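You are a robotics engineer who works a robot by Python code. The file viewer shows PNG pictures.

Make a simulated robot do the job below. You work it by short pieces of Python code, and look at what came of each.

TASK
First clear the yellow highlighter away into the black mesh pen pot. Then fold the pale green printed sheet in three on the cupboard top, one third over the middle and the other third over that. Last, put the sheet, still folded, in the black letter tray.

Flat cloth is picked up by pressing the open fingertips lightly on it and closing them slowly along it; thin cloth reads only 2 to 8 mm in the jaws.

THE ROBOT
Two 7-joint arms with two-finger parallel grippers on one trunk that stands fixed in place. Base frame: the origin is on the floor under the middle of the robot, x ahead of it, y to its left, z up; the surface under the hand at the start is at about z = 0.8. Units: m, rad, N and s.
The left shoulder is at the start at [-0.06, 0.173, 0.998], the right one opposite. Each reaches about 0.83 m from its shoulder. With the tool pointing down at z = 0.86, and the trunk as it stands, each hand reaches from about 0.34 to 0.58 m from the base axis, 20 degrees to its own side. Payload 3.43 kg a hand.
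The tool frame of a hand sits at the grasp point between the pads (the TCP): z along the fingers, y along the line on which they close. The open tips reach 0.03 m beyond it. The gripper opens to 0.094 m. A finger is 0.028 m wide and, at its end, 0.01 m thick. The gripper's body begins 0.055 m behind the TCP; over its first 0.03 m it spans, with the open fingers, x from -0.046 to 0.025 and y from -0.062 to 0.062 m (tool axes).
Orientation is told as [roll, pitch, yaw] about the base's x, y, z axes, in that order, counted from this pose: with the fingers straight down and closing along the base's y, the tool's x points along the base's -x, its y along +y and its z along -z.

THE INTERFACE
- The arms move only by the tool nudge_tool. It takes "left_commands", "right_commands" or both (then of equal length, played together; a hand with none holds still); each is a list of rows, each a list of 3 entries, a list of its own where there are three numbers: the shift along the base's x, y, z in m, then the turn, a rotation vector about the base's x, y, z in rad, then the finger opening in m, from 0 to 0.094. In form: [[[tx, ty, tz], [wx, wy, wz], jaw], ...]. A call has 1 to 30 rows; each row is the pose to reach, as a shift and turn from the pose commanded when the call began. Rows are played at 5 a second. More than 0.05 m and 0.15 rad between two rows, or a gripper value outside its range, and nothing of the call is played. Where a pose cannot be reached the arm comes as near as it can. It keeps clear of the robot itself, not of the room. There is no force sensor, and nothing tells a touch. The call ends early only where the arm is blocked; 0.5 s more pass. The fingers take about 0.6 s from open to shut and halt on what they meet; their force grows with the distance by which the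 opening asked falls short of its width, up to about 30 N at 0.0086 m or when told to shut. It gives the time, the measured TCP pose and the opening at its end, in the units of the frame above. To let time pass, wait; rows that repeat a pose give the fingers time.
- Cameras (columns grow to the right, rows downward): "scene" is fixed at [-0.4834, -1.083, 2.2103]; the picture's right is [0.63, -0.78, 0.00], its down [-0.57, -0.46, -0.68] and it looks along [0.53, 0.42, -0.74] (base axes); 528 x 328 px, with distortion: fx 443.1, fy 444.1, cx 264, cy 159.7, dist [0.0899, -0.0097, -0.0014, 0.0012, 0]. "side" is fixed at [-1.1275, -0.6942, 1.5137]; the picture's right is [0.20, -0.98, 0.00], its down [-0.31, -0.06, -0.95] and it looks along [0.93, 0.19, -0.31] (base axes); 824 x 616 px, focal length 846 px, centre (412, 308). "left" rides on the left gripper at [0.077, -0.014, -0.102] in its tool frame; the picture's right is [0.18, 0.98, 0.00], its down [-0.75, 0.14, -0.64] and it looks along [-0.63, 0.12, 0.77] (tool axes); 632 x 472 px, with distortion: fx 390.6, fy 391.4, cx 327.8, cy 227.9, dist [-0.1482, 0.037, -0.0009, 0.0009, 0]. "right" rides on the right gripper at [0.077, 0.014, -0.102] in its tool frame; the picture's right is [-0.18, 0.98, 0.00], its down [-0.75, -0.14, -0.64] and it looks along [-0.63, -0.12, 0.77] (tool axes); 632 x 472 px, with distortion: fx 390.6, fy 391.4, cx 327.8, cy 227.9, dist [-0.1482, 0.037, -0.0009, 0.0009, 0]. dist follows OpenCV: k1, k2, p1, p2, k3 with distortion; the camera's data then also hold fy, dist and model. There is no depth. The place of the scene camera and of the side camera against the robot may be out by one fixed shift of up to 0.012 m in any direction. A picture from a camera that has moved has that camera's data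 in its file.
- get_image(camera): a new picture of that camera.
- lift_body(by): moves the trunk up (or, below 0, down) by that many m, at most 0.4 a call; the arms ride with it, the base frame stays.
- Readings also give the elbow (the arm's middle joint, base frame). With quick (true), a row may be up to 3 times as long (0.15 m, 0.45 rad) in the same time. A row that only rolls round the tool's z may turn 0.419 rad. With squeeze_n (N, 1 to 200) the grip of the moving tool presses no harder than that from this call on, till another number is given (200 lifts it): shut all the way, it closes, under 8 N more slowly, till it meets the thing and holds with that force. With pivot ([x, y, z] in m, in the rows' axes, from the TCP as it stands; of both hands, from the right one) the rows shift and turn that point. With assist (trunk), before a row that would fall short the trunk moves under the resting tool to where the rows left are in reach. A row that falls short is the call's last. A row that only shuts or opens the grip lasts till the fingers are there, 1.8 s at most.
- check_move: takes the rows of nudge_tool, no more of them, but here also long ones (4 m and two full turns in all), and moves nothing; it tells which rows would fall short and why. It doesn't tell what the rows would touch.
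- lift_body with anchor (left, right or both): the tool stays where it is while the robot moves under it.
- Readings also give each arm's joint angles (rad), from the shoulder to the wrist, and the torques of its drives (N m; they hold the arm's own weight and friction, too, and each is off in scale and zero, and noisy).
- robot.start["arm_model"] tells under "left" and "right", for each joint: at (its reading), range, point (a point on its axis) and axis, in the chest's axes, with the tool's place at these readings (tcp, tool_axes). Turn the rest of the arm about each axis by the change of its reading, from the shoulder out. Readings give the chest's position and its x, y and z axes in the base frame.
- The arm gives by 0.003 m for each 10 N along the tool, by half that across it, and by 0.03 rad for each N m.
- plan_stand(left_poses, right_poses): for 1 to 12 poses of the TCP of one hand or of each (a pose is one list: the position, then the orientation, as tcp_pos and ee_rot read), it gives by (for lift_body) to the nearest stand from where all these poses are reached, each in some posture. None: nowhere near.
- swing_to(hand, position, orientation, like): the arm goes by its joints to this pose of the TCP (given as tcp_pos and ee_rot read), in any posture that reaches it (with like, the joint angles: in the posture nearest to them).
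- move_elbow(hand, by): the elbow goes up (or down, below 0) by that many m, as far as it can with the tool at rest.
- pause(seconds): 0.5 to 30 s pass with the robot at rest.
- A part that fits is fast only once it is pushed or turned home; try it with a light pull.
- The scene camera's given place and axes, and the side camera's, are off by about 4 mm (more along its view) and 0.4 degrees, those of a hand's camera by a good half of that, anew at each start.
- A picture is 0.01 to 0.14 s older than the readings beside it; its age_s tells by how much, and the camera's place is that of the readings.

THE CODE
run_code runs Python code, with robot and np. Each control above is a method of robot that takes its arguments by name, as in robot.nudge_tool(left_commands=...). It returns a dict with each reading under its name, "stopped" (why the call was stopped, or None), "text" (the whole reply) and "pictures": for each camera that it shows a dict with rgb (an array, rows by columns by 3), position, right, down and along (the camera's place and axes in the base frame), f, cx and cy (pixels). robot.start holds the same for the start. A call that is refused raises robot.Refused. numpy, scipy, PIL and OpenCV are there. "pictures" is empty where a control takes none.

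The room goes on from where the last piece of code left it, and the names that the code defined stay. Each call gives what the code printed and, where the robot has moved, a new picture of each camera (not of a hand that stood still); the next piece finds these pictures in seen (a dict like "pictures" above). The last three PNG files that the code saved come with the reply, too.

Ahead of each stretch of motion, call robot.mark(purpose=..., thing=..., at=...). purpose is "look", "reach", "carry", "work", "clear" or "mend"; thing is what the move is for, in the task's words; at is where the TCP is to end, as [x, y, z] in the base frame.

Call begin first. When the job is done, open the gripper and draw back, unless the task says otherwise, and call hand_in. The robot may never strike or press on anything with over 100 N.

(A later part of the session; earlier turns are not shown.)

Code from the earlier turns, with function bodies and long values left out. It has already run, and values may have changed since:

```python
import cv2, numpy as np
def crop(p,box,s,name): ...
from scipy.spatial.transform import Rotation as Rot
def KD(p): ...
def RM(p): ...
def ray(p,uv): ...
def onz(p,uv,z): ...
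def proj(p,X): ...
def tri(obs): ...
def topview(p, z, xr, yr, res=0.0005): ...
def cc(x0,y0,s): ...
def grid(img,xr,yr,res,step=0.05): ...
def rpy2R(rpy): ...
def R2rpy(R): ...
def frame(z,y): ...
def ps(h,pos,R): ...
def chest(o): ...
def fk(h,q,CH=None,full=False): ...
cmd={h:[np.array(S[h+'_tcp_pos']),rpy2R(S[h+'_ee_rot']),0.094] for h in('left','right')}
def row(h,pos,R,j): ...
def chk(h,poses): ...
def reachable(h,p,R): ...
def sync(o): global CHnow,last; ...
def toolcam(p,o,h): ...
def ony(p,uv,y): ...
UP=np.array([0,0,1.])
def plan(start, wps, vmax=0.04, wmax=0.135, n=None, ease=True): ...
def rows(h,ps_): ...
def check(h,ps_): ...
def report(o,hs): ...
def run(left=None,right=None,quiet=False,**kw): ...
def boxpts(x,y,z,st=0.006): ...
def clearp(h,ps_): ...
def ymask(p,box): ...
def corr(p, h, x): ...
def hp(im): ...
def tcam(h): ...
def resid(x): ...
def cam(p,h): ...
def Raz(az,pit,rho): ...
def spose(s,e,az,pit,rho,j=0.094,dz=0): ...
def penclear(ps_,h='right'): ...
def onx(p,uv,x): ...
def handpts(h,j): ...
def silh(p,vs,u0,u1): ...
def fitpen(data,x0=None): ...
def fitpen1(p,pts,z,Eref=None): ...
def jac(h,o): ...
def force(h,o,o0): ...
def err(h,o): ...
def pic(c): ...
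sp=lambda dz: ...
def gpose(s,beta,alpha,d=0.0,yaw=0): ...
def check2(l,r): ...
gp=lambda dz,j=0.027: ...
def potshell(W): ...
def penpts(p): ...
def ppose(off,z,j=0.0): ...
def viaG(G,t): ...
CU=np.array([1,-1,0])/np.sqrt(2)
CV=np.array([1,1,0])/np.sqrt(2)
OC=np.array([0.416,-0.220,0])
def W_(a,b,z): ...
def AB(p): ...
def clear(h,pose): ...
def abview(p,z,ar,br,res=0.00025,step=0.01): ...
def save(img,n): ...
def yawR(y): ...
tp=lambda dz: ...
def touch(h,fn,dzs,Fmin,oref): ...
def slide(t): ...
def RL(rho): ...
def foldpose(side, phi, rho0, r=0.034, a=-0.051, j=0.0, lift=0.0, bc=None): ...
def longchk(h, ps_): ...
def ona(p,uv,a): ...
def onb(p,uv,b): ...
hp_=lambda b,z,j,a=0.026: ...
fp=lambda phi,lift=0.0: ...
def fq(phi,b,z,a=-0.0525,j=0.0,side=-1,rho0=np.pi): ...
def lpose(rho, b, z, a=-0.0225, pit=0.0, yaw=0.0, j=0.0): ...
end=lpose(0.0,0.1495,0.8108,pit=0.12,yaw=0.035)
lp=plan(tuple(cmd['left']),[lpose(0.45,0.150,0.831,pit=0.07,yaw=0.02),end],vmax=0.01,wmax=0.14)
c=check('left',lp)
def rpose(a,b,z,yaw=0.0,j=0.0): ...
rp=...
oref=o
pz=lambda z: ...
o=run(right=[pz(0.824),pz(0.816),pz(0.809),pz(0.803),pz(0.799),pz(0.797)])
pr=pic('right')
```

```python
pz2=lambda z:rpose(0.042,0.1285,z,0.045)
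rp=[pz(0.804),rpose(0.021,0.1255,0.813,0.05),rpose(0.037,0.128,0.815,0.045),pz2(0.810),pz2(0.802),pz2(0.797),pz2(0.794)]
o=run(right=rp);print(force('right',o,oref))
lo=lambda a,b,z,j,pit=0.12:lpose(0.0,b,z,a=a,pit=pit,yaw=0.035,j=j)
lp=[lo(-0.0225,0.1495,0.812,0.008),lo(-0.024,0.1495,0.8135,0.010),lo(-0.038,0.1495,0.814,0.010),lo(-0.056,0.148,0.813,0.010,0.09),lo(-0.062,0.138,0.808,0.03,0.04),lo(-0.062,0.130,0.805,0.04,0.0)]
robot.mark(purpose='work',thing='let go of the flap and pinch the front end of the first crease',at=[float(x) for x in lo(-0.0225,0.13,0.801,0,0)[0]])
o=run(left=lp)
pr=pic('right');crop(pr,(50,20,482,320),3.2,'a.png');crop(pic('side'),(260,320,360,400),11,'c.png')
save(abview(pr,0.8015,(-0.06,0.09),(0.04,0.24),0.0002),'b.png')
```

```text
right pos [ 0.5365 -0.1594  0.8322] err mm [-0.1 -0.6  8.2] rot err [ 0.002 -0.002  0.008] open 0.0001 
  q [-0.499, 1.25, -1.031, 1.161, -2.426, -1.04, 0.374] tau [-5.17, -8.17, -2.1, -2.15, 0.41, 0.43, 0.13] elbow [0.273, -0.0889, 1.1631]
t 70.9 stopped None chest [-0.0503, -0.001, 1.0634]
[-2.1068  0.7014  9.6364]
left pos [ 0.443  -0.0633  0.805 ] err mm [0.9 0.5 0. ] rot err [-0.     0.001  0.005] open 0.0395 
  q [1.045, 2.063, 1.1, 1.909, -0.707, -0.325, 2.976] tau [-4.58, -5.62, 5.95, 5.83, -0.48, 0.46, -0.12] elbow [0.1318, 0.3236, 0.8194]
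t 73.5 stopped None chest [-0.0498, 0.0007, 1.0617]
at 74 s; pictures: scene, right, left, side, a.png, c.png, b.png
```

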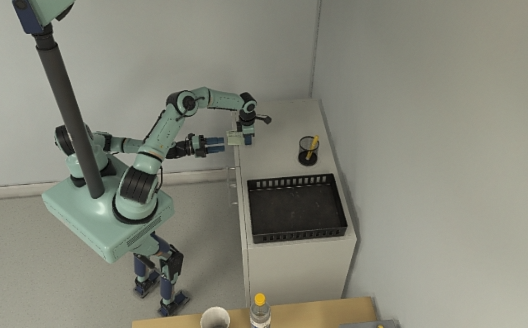

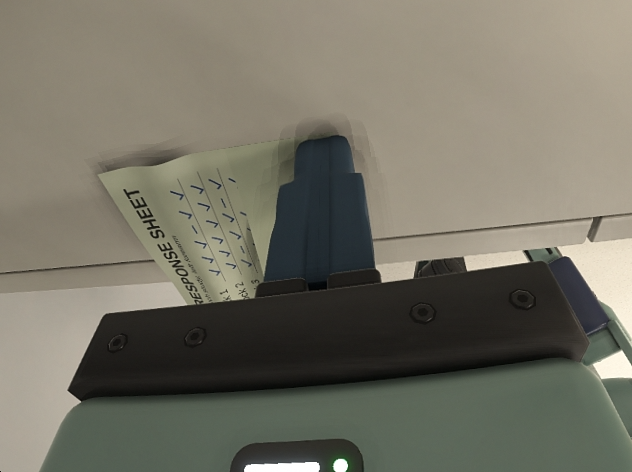

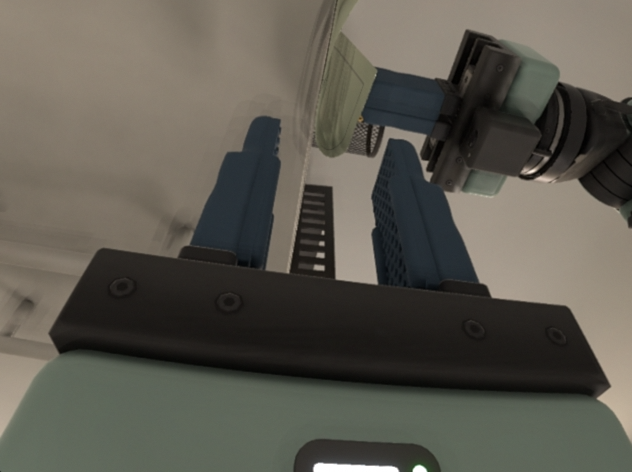

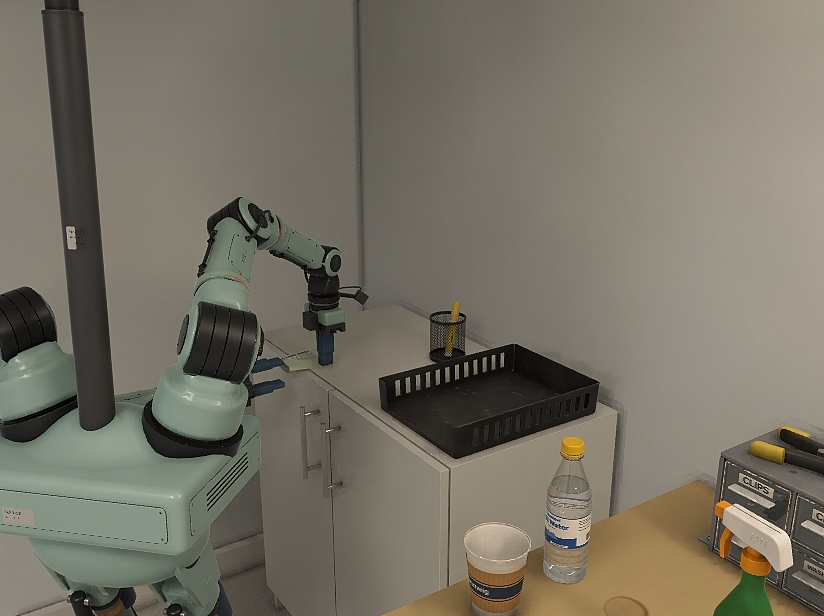

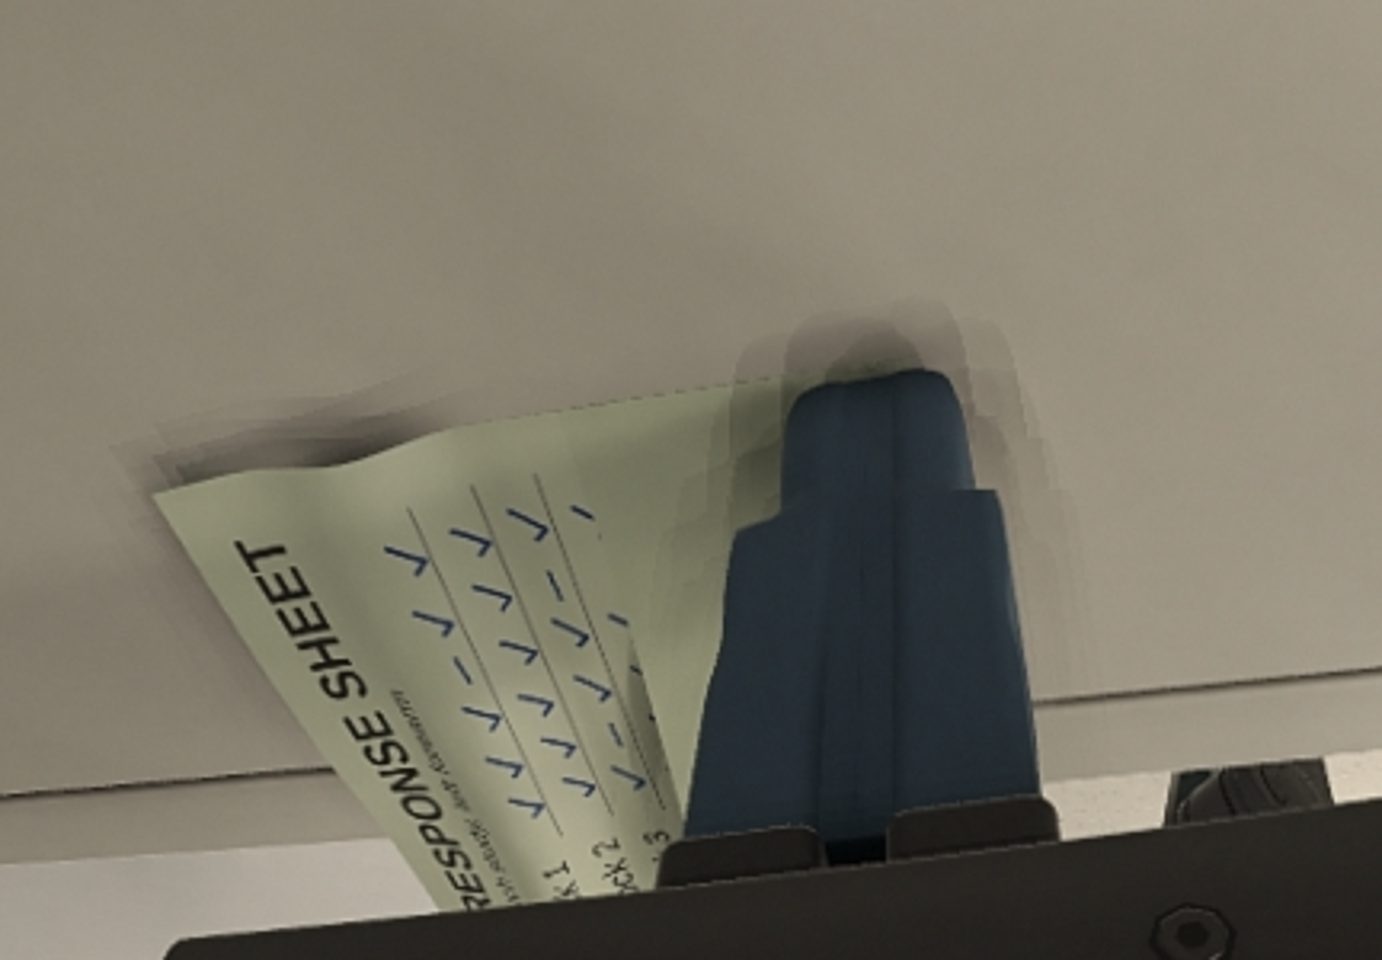

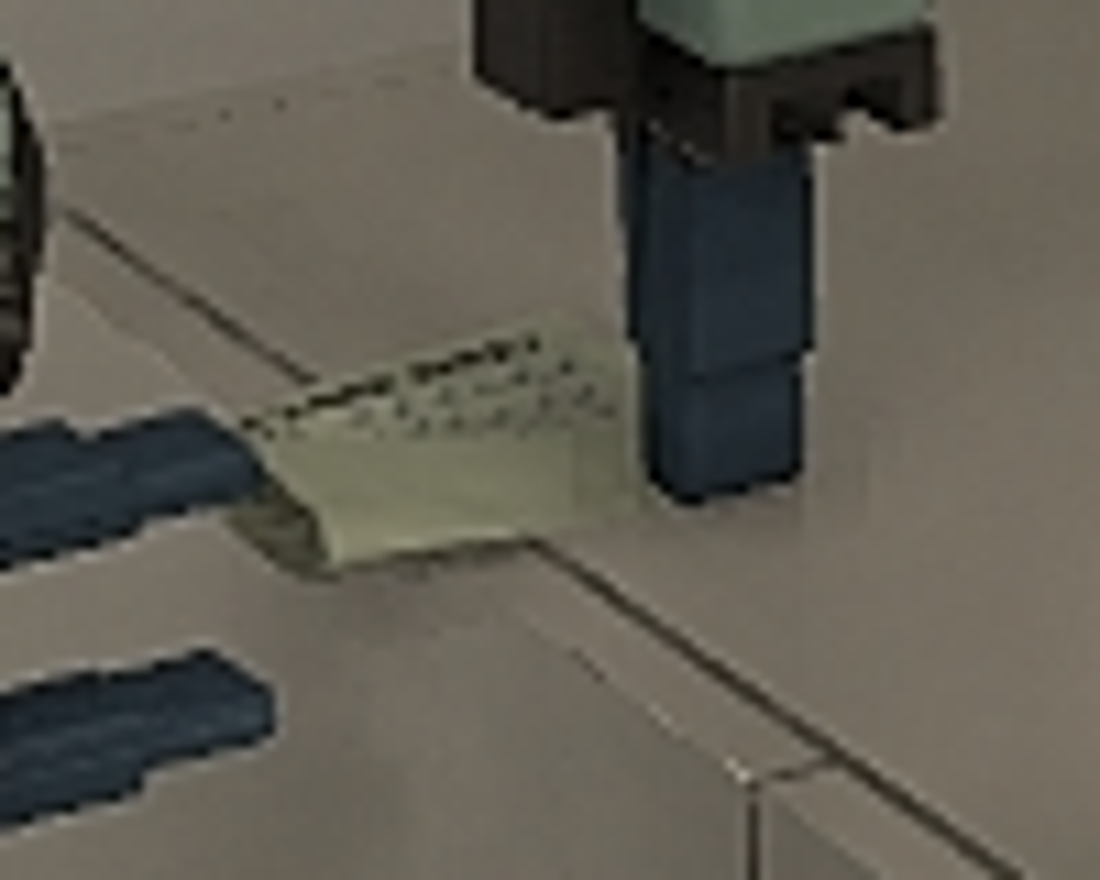

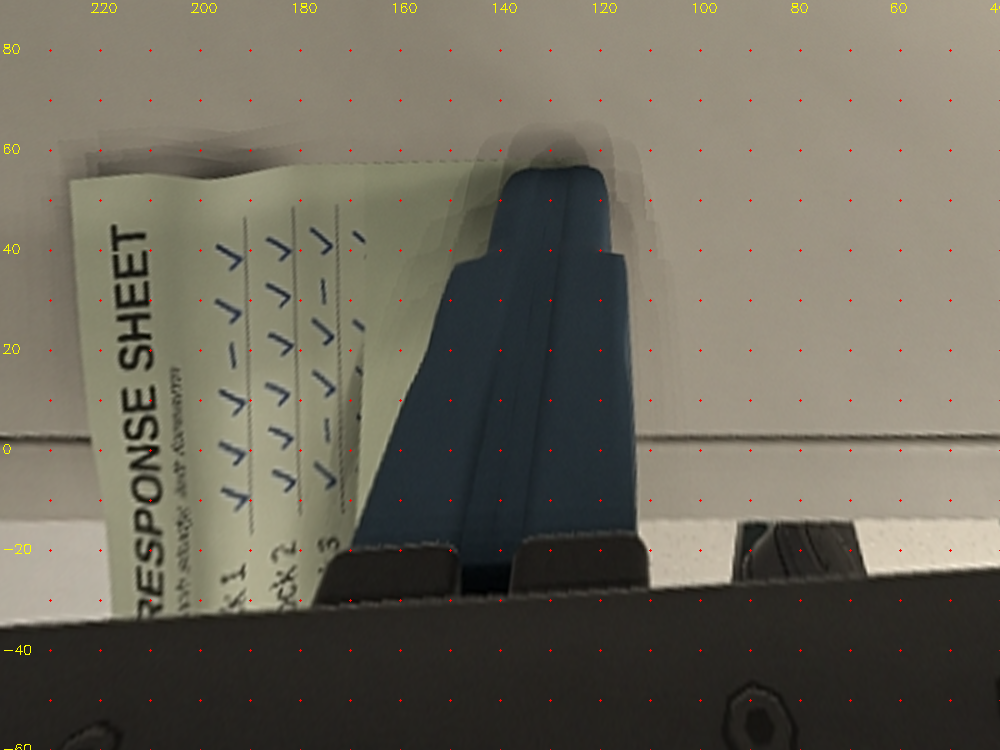

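```python
pl=pic('left');crop(pl,(280,0,420,190),6,'a.png')
def aview(p,a,br,zr,res=0.0001,step=0.01):
    Z,B=np.meshgrid(np.arange(zr[1],zr[0],-res),np.arange(br[1],br[0],-res),indexing='ij')
    pts=OC+a*CU+B.reshape(-1,1)*CV+Z.reshape(-1,1)*UP
    K,D=KD(p);Xc=(pts-p['position'])@RM(p).T
    x=Xc[:,0]/Xc[:,2];y=Xc[:,1]/Xc[:,2];r2=x*x+y*y;k=1+D[0]*r2+D[1]*r2*r2
    u=(x*k+2*D[2]*x*y+D[3]*(r2+2*x*x))*K[0,0]+K[0,2];v=(y*k+D[2]*(r2+2*y*y)+2*D[3]*x*y)*K[1,1]+K[1,2]
    u[(Xc[:,2]<=0.005)|(r2>2.0)]=-10
    img=cv2.remap(p['rgb'],u.reshape(Z.shape).astype(np.float32),v.reshape(Z.shape).astype(np.float32),cv2.INTER_CUBIC)
    for z in np.arange(np.ceil(zr[0]/step)*step,zr[1],step):
        cv2.putText(img,'%.0f'%(z*1000),(2,int((zr[1]-z)/res)+4),0,0.45,(255,255,0),1)
        for b in np.arange(np.ceil(br[0]/step)*step,br[1],step): cv2.circle(img,(int(round((br[1]-b)/res)),int(round((zr[1]-z)/res))),1,(255,0,0),-1)
    for b in np.arange(np.ceil(br[0]/step)*step,br[1],step): cv2.putText(img,'%.0f'%(b*1000),(int((br[1]-b)/res)-10,12),0,0.45,(255,255,0),1)
    return img
save(aview(pl,-0.046,(0.09,0.21),(0.775,0.84)),'b.png')
```

```text
at 74 s; pictures: a.png, b.png
```

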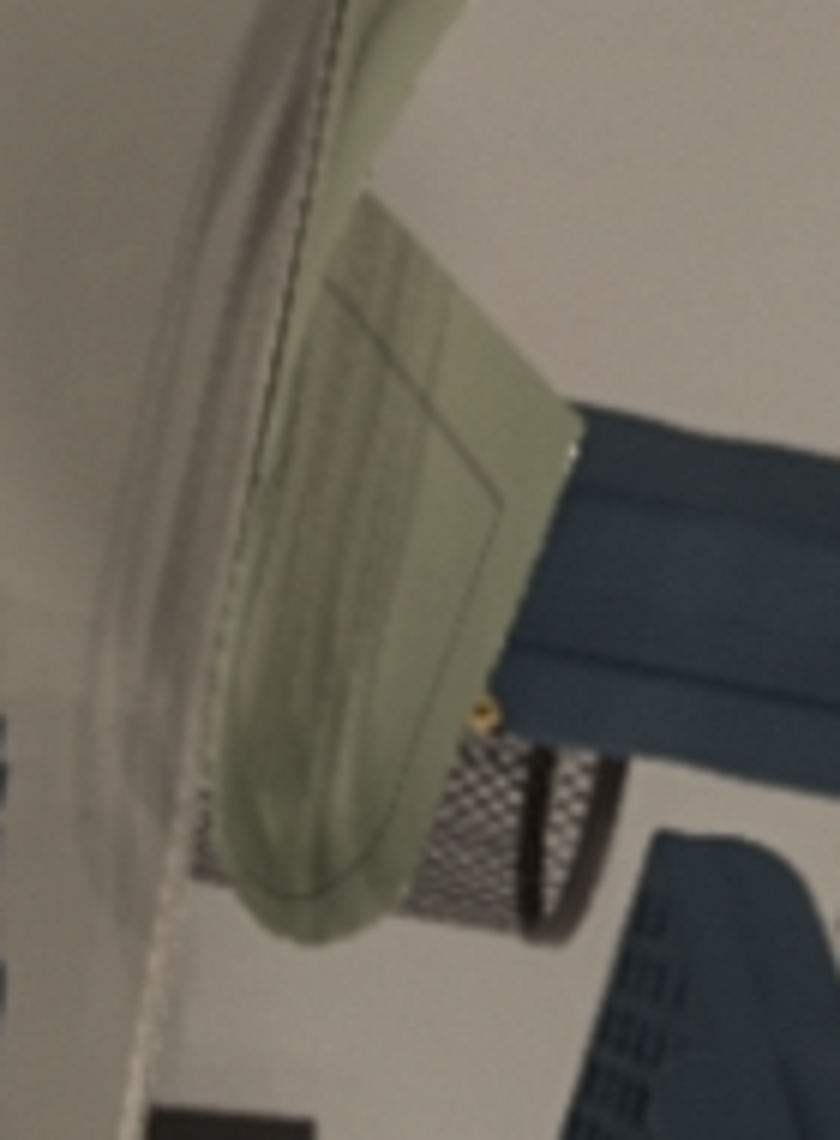

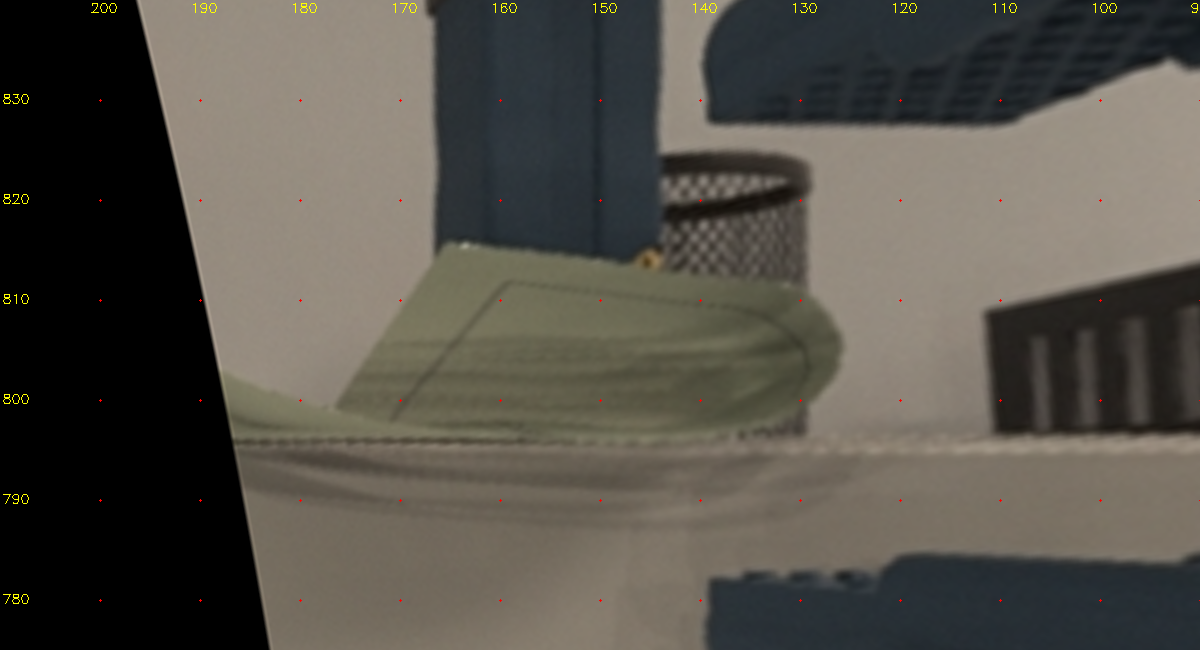

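```python
lp=[lo(-0.046,0.1305,0.8035,0.04,0),lo(-0.030,0.131,0.8025,0.04,0),lo(-0.0225,0.131,0.802,0.036,0),lo(-0.0225,0.131,0.8015,0.018,0),lo(-0.0225,0.131,0.8012,0.006,0),lo(-0.0225,0.131,0.8012,0.0,0),lo(-0.0225,0.131,0.8012,0.0,0)]
c=check('left',lp);print(c)
o=run(left=lp,squeeze_n=20)
pl=pic('left');crop(pl,(260,0,420,190),6,'a.png');crop(pic('side'),(260,320,360,400),11,'c.png')
```

```text
left hand would fall short: row 3, 4, 5, 6, 7 (row 3: joint 2, 7 at its end (1 is at the shoulder); short by 0.009 m and 0.017 rad; another posture of the arm reaches the last pose; with assist the robot looks for a place from which the rows are in reach)
!! time: 75.5
left_tcp_pos: [0.464, -0.0849, 0.8053]
left_ee_rot: [1.561, -0.001, -2.319]
left_opening: 0.0356
left_joint angles: [0.922, 2.051, 1.145, 1.817, -0.695, -0.342, 3.018]
left_joint torques: [-4.54, -7.71, 6.05, 6.03, -0.38, 0.21, -0.18]
left_elbow: [0.1598, 0.3083, 0.8233]
left hand out of reach, approached as far as the arm can: row 3 (row 3: joint 2, 7 at its end (1 is at the shoulder); short by 0.009 m and 0.017 rad)
right_tcp_pos: [0.537, -0.1592, 0.8322]
right_ee_rot: [-0.004, -0.003, 2.409]
right_opening: 0.0001
right_joint angles: [-0.492, 1.241, -1.026, 1.14, -2.438, -1.049, 0.386]
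right_joint torques: [-5.8, -8.22, -1.87, -2.17, 0.27, 0.23, 0.13]
right_elbow: [0.2721, -0.0896, 1.1581]
left joints allow a turn about the tool's z of: [6.283, 0.0]
trunk travel left (down, up): [-0.334, 0.001]
chest position: [-0.0527, -0.0, 1.0612]
chest axes: [[0.9974, 0.0, -0.0724], [0.0, 1.0, -0.0002], [0.0724, 0.0002, 0.9974]]
at 75 s; pictures: scene, left, side, a.png, c.png
```

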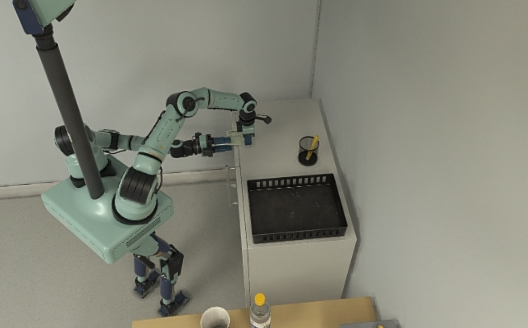

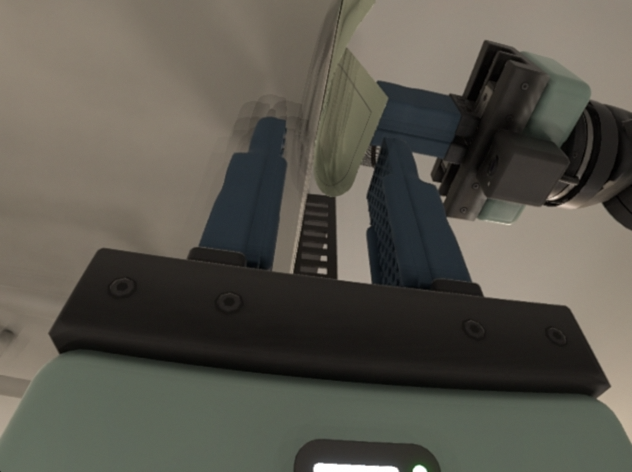

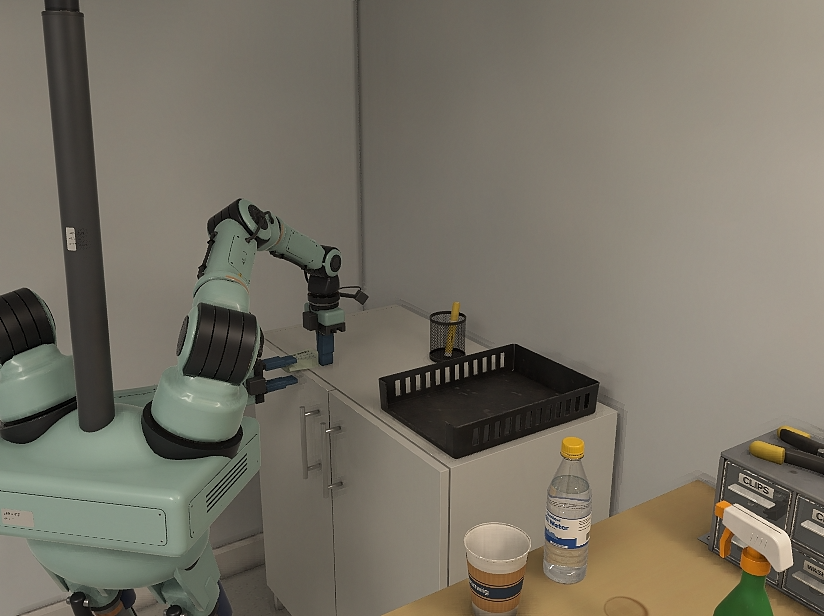

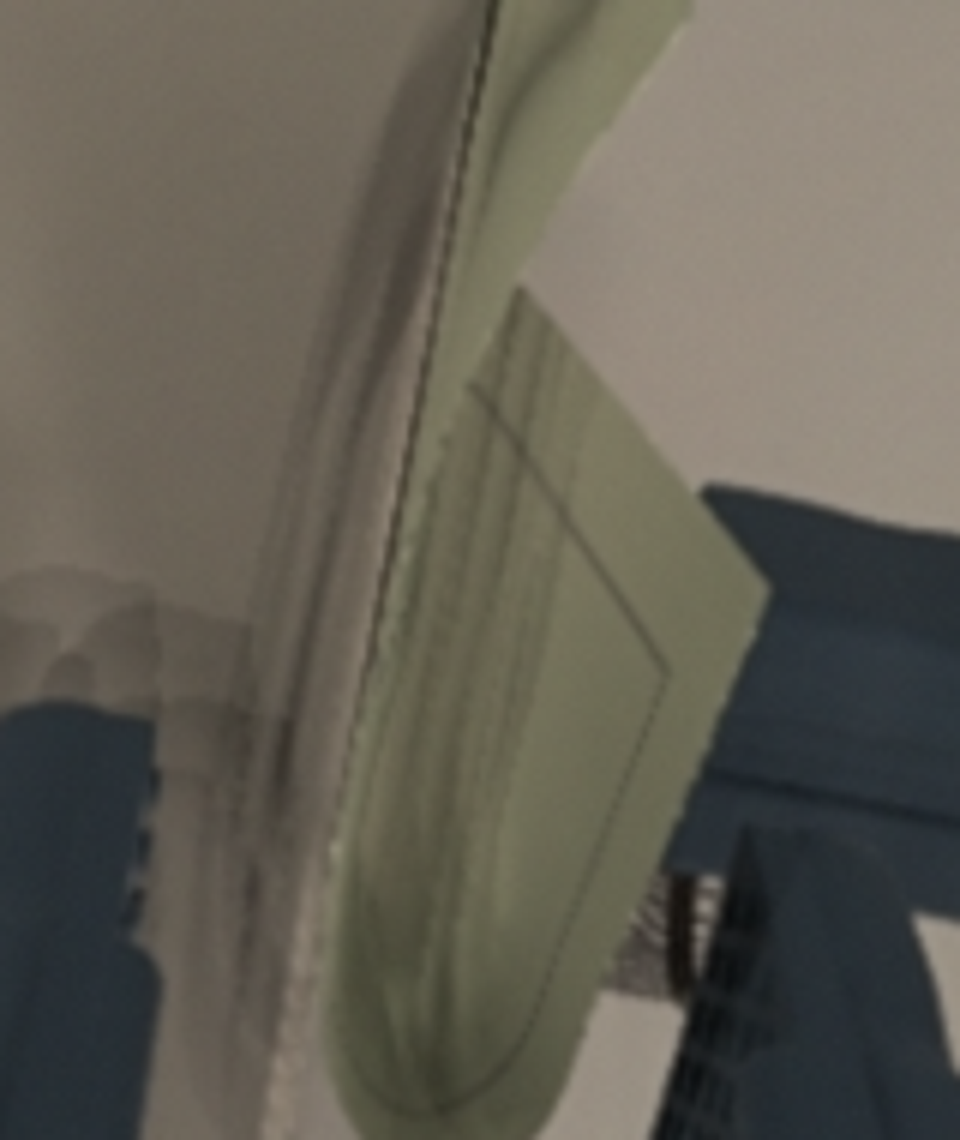

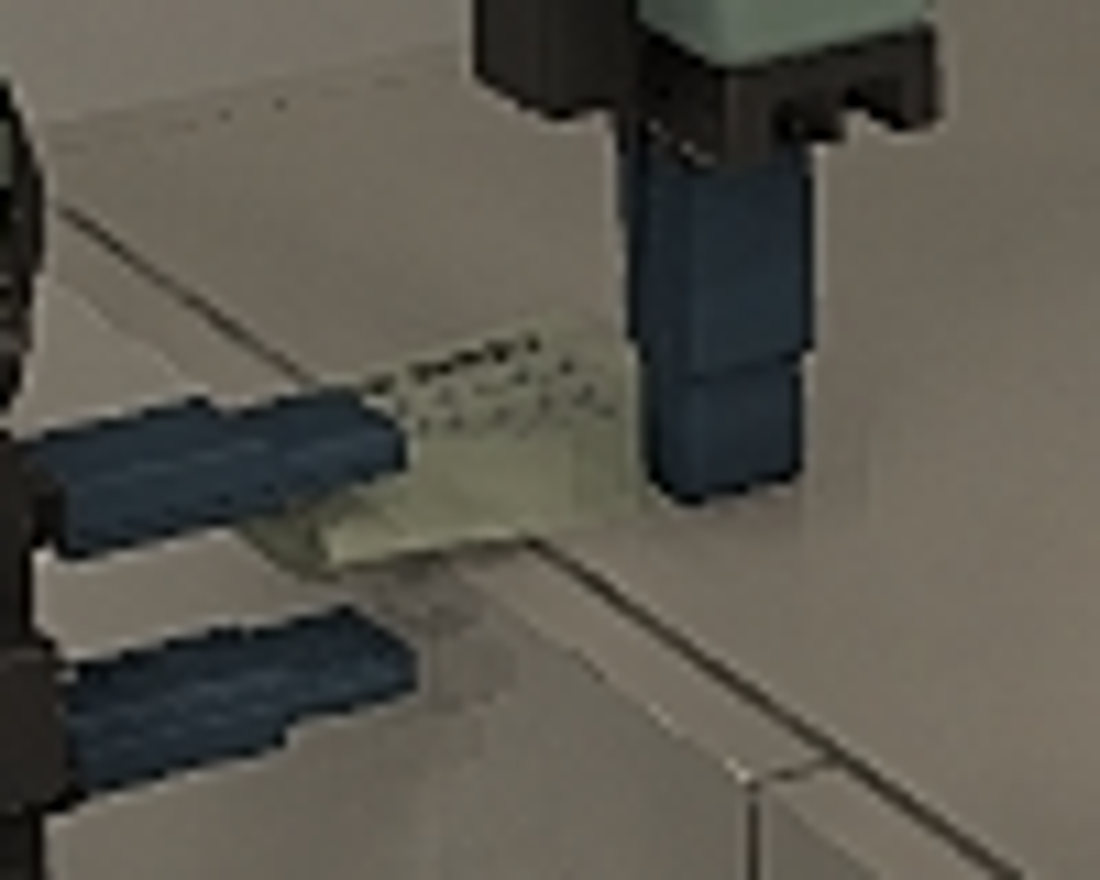

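```python
print(AB(cmd['left'][0]),cmd['left'][2]);cmd['left'][2]=0.036
print('zero',robot.check_move(left_commands=[[[0,0,0],[0,0,0],0.036]])['text'])
for pit in(0.05,0.08,0.12):
    seq=[lo(-0.026,0.131,0.8025,0.036,pit*0.7),lo(-0.0225,0.131,0.801,0.036,pit),lo(-0.0225,0.131,0.8005,0.0,pit),lo(-0.06,0.131,0.803,0.02,pit),lo(-0.06,0.205,0.803,0.03,pit),lo(-0.0225,0.205,0.801,0.03,pit)]
    seq+=[lpose(1.5,0.175,0.844),lpose(2.7,0.135,0.83,pit=0.07),lpose(np.pi,0.135,0.812,pit=0.12),lpose(np.pi,0.135,0.812,a=-0.06,pit=0.1),lpose(np.pi,0.165,0.801,pit=pit)]
    print(pit,check('left',seq))
```

```text
[-0.0616  0.1295  0.8053] 0.04
zero every row is in reach
0.05 left hand would fall short: row 9, 10, 11 (row 9: joint 2, 7 at its end (1 is at the shoulder); short by 0.01 m and 2.897 rad; another posture of the arm reaches the last pose; with assist the robot looks for a place from which the rows are in reach)
0.08 left hand would fall short: row 9, 10, 11 (row 9: joint 2, 7 at its end (1 is at the shoulder); short by 0.01 m and 2.897 rad; another posture of the arm reaches the last pose; with assist the robot looks for a place from which the rows are in reach)
0.12 left hand would fall short: row 9, 10, 11 (row 9: joint 2, 7 at its end (1 is at the shoulder); short by 0.01 m and 2.897 rad; another posture of the arm reaches the last pose; with assist the robot looks for a place from which the rows are in reach)
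at 75 s; pictures: scene, side
```

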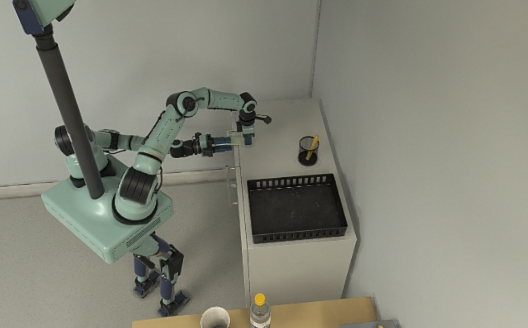

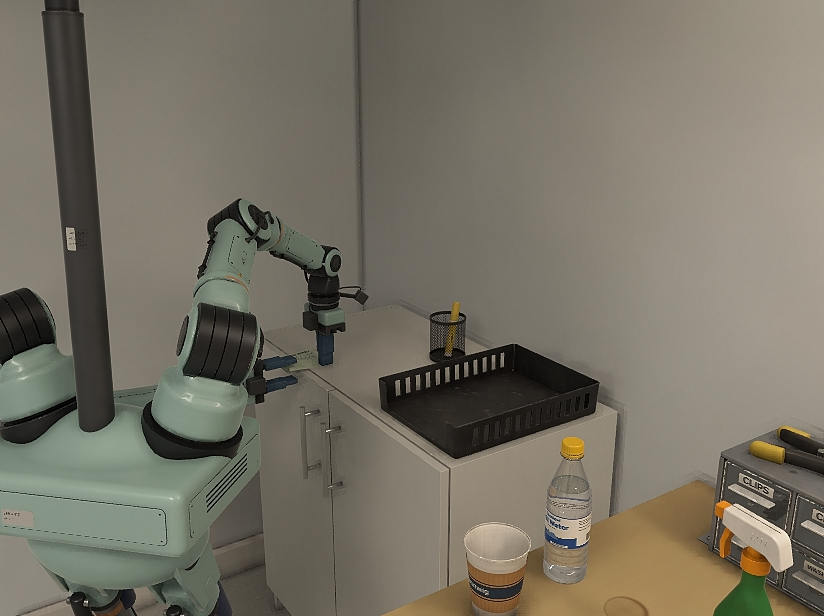

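```python
def rows(h,ps_):
    out=[];prev=np.zeros(3)
    for p in ps_:
        r_=row(h,*p);w=np.array(r_[1]);n=np.linalg.norm(w)
        if n>1e-6:
            alt=w*(1-2*np.pi/n)
            if np.linalg.norm(alt-prev)<np.linalg.norm(w-prev): w=alt
        prev=w;r_[1]=[float(x) for x in w];out.append(r_)
    return out
def go(left=None,right=None,**kw):
    c=check2(left,right) if left and right else check('left' if left else 'right',left or right)
    if not c.startswith('every'): print('NOT RUN:',c);raise RuntimeError('out of reach')
    return run(left=left,right=right,**kw)
print(check('left',seq))
pit=0.07
lp=[lo(-0.027,0.131,0.8035,0.036,0.04),lo(-0.023,0.131,0.802,0.036,pit),lo(-0.023,0.131,0.801,0.018,pit),lo(-0.023,0.131,0.8005,0.006,pit),lo(-0.023,0.131,0.8005,0.0,pit),lo(-0.023,0.131,0.8005,0.0,pit)]
o=go(left=lp,squeeze_n=200)
pl=pic('left');crop(pl,(260,0,420,190),6,'a.png');crop(pic('side'),(260,320,360,400),11,'c.png')
```

```text
every row is in reach
left pos [ 0.4724 -0.0891  0.802 ] err mm [ 1.9  1.6 -0.6] rot err [ 0.001 -0.004 -0.005] open 0.0015 
  q [0.88, 2.007, 1.119, 1.812, -0.572, -0.386, 2.958] tau [-4.95, -7.34, 6.19, 5.83, -0.47, 0.47, -0.15] elbow [0.1765, 0.3108, 0.8384]
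t 77.6 stopped None chest [-0.0478, -0.0001, 1.0649]
at 78 s; pictures: scene, left, side, a.png, c.png
```

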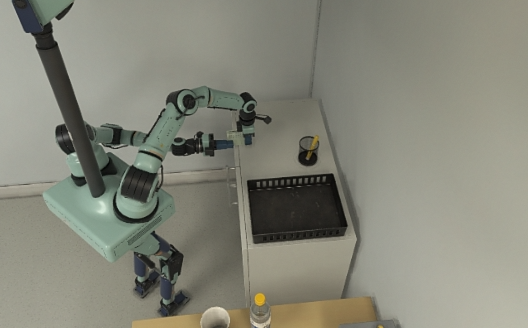

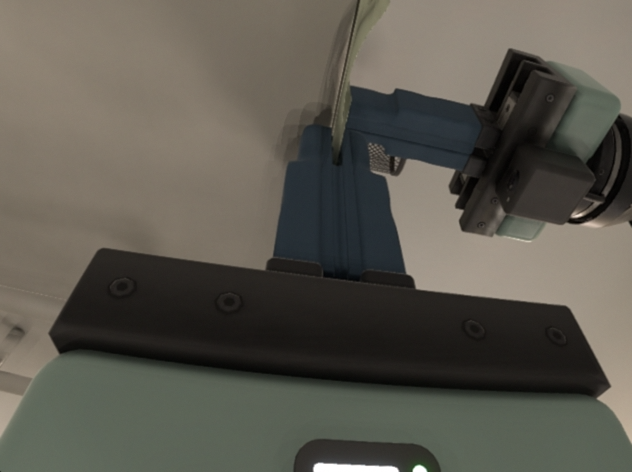

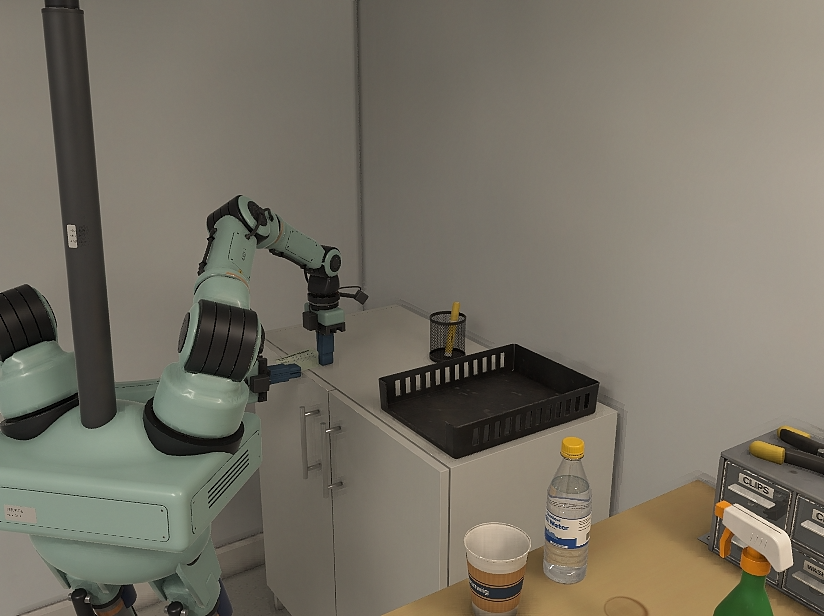

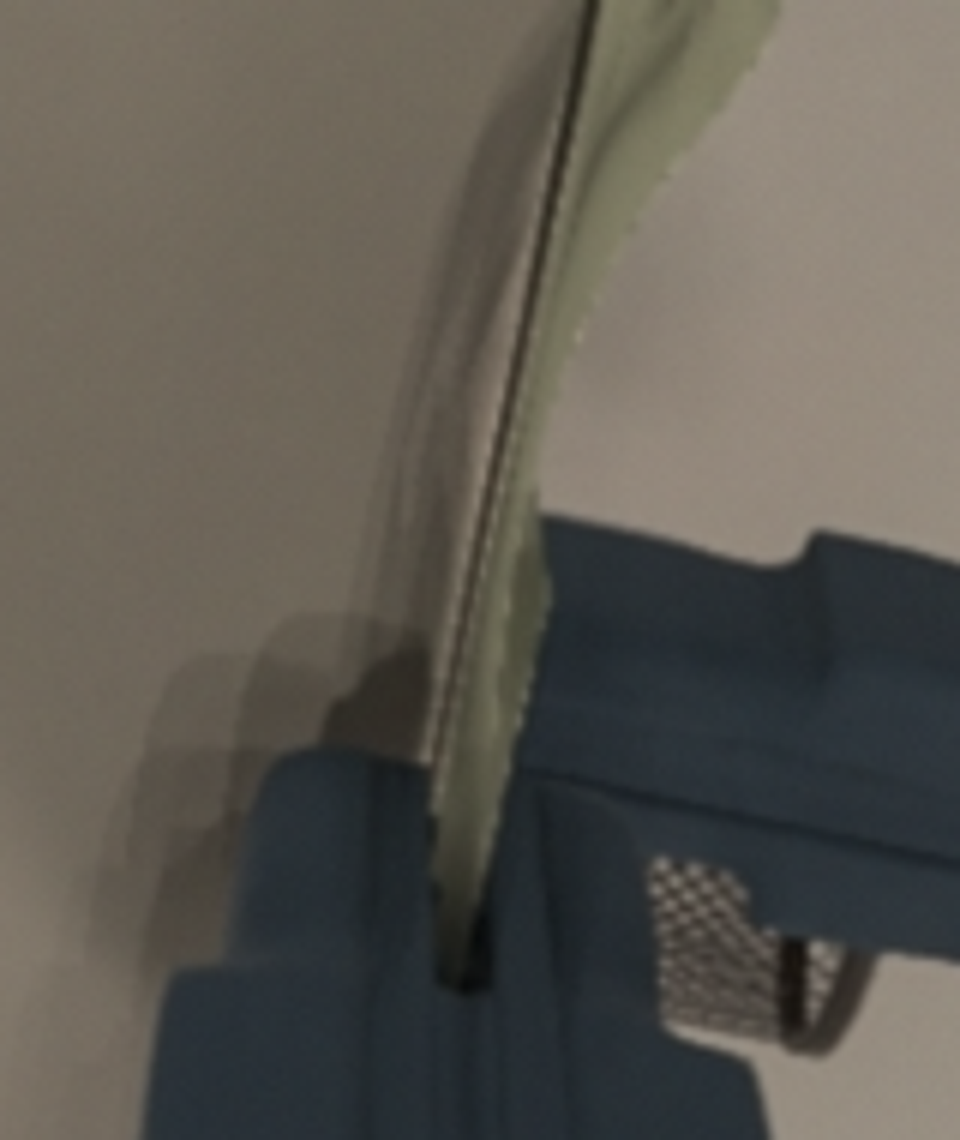

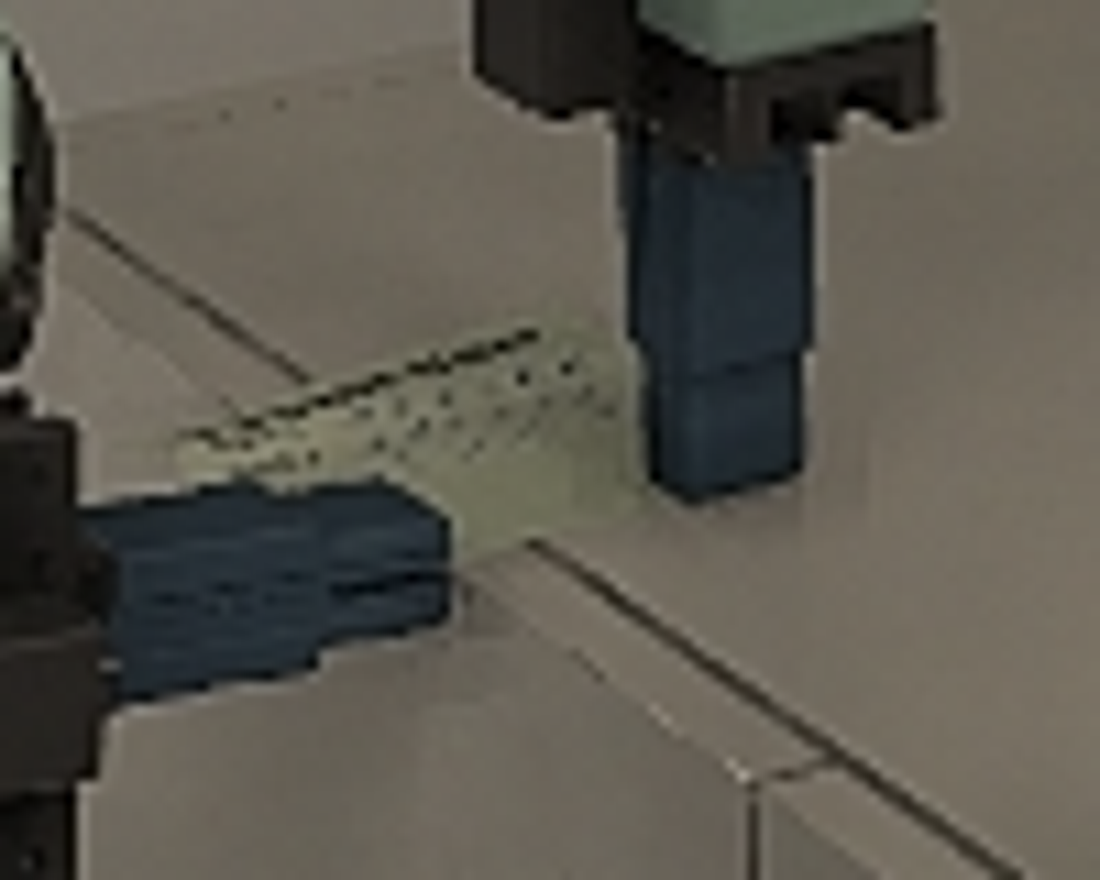

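```python
robot.mark(purpose='work',thing='press the middle of the first crease and hold the sheet there',at=[float(x) for x in rpose(0.018,0.126,0.802)[0]])
rp=[pz2(0.804),rpose(0.037,0.128,0.814,0.04),rpose(0.025,0.127,0.819,0.035),rpose(0.018,0.1265,0.816,0.03)]
o=go(right=rp);oref=o
pr=pic('right');crop(pr,(20,20,452,320),3.2,'a.png');crop(pic('side'),(260,320,360,400),11,'c.png')
save(abview(pr,0.8015,(-0.06,0.09),(0.04,0.24),0.0002),'b.png')
```

```text
right pos [ 0.5189 -0.1423  0.8457] err mm [ 0.7  1.  -0.3] rot err [-0.004  0.     0.006] open 0.0001 
  q [-0.592, 1.199, -1.038, 1.297, -2.435, -1.002, 0.387] tau [-8.26, -11.7, -4.33, -3.56, 0.23, -0.11, 0.07] elbow [0.2637, -0.0711, 1.1906]
t 79.0 stopped None chest [-0.0474, -0.0004, 1.0639]
at 79 s; pictures: scene, right, side, a.png, c.png, b.png
```

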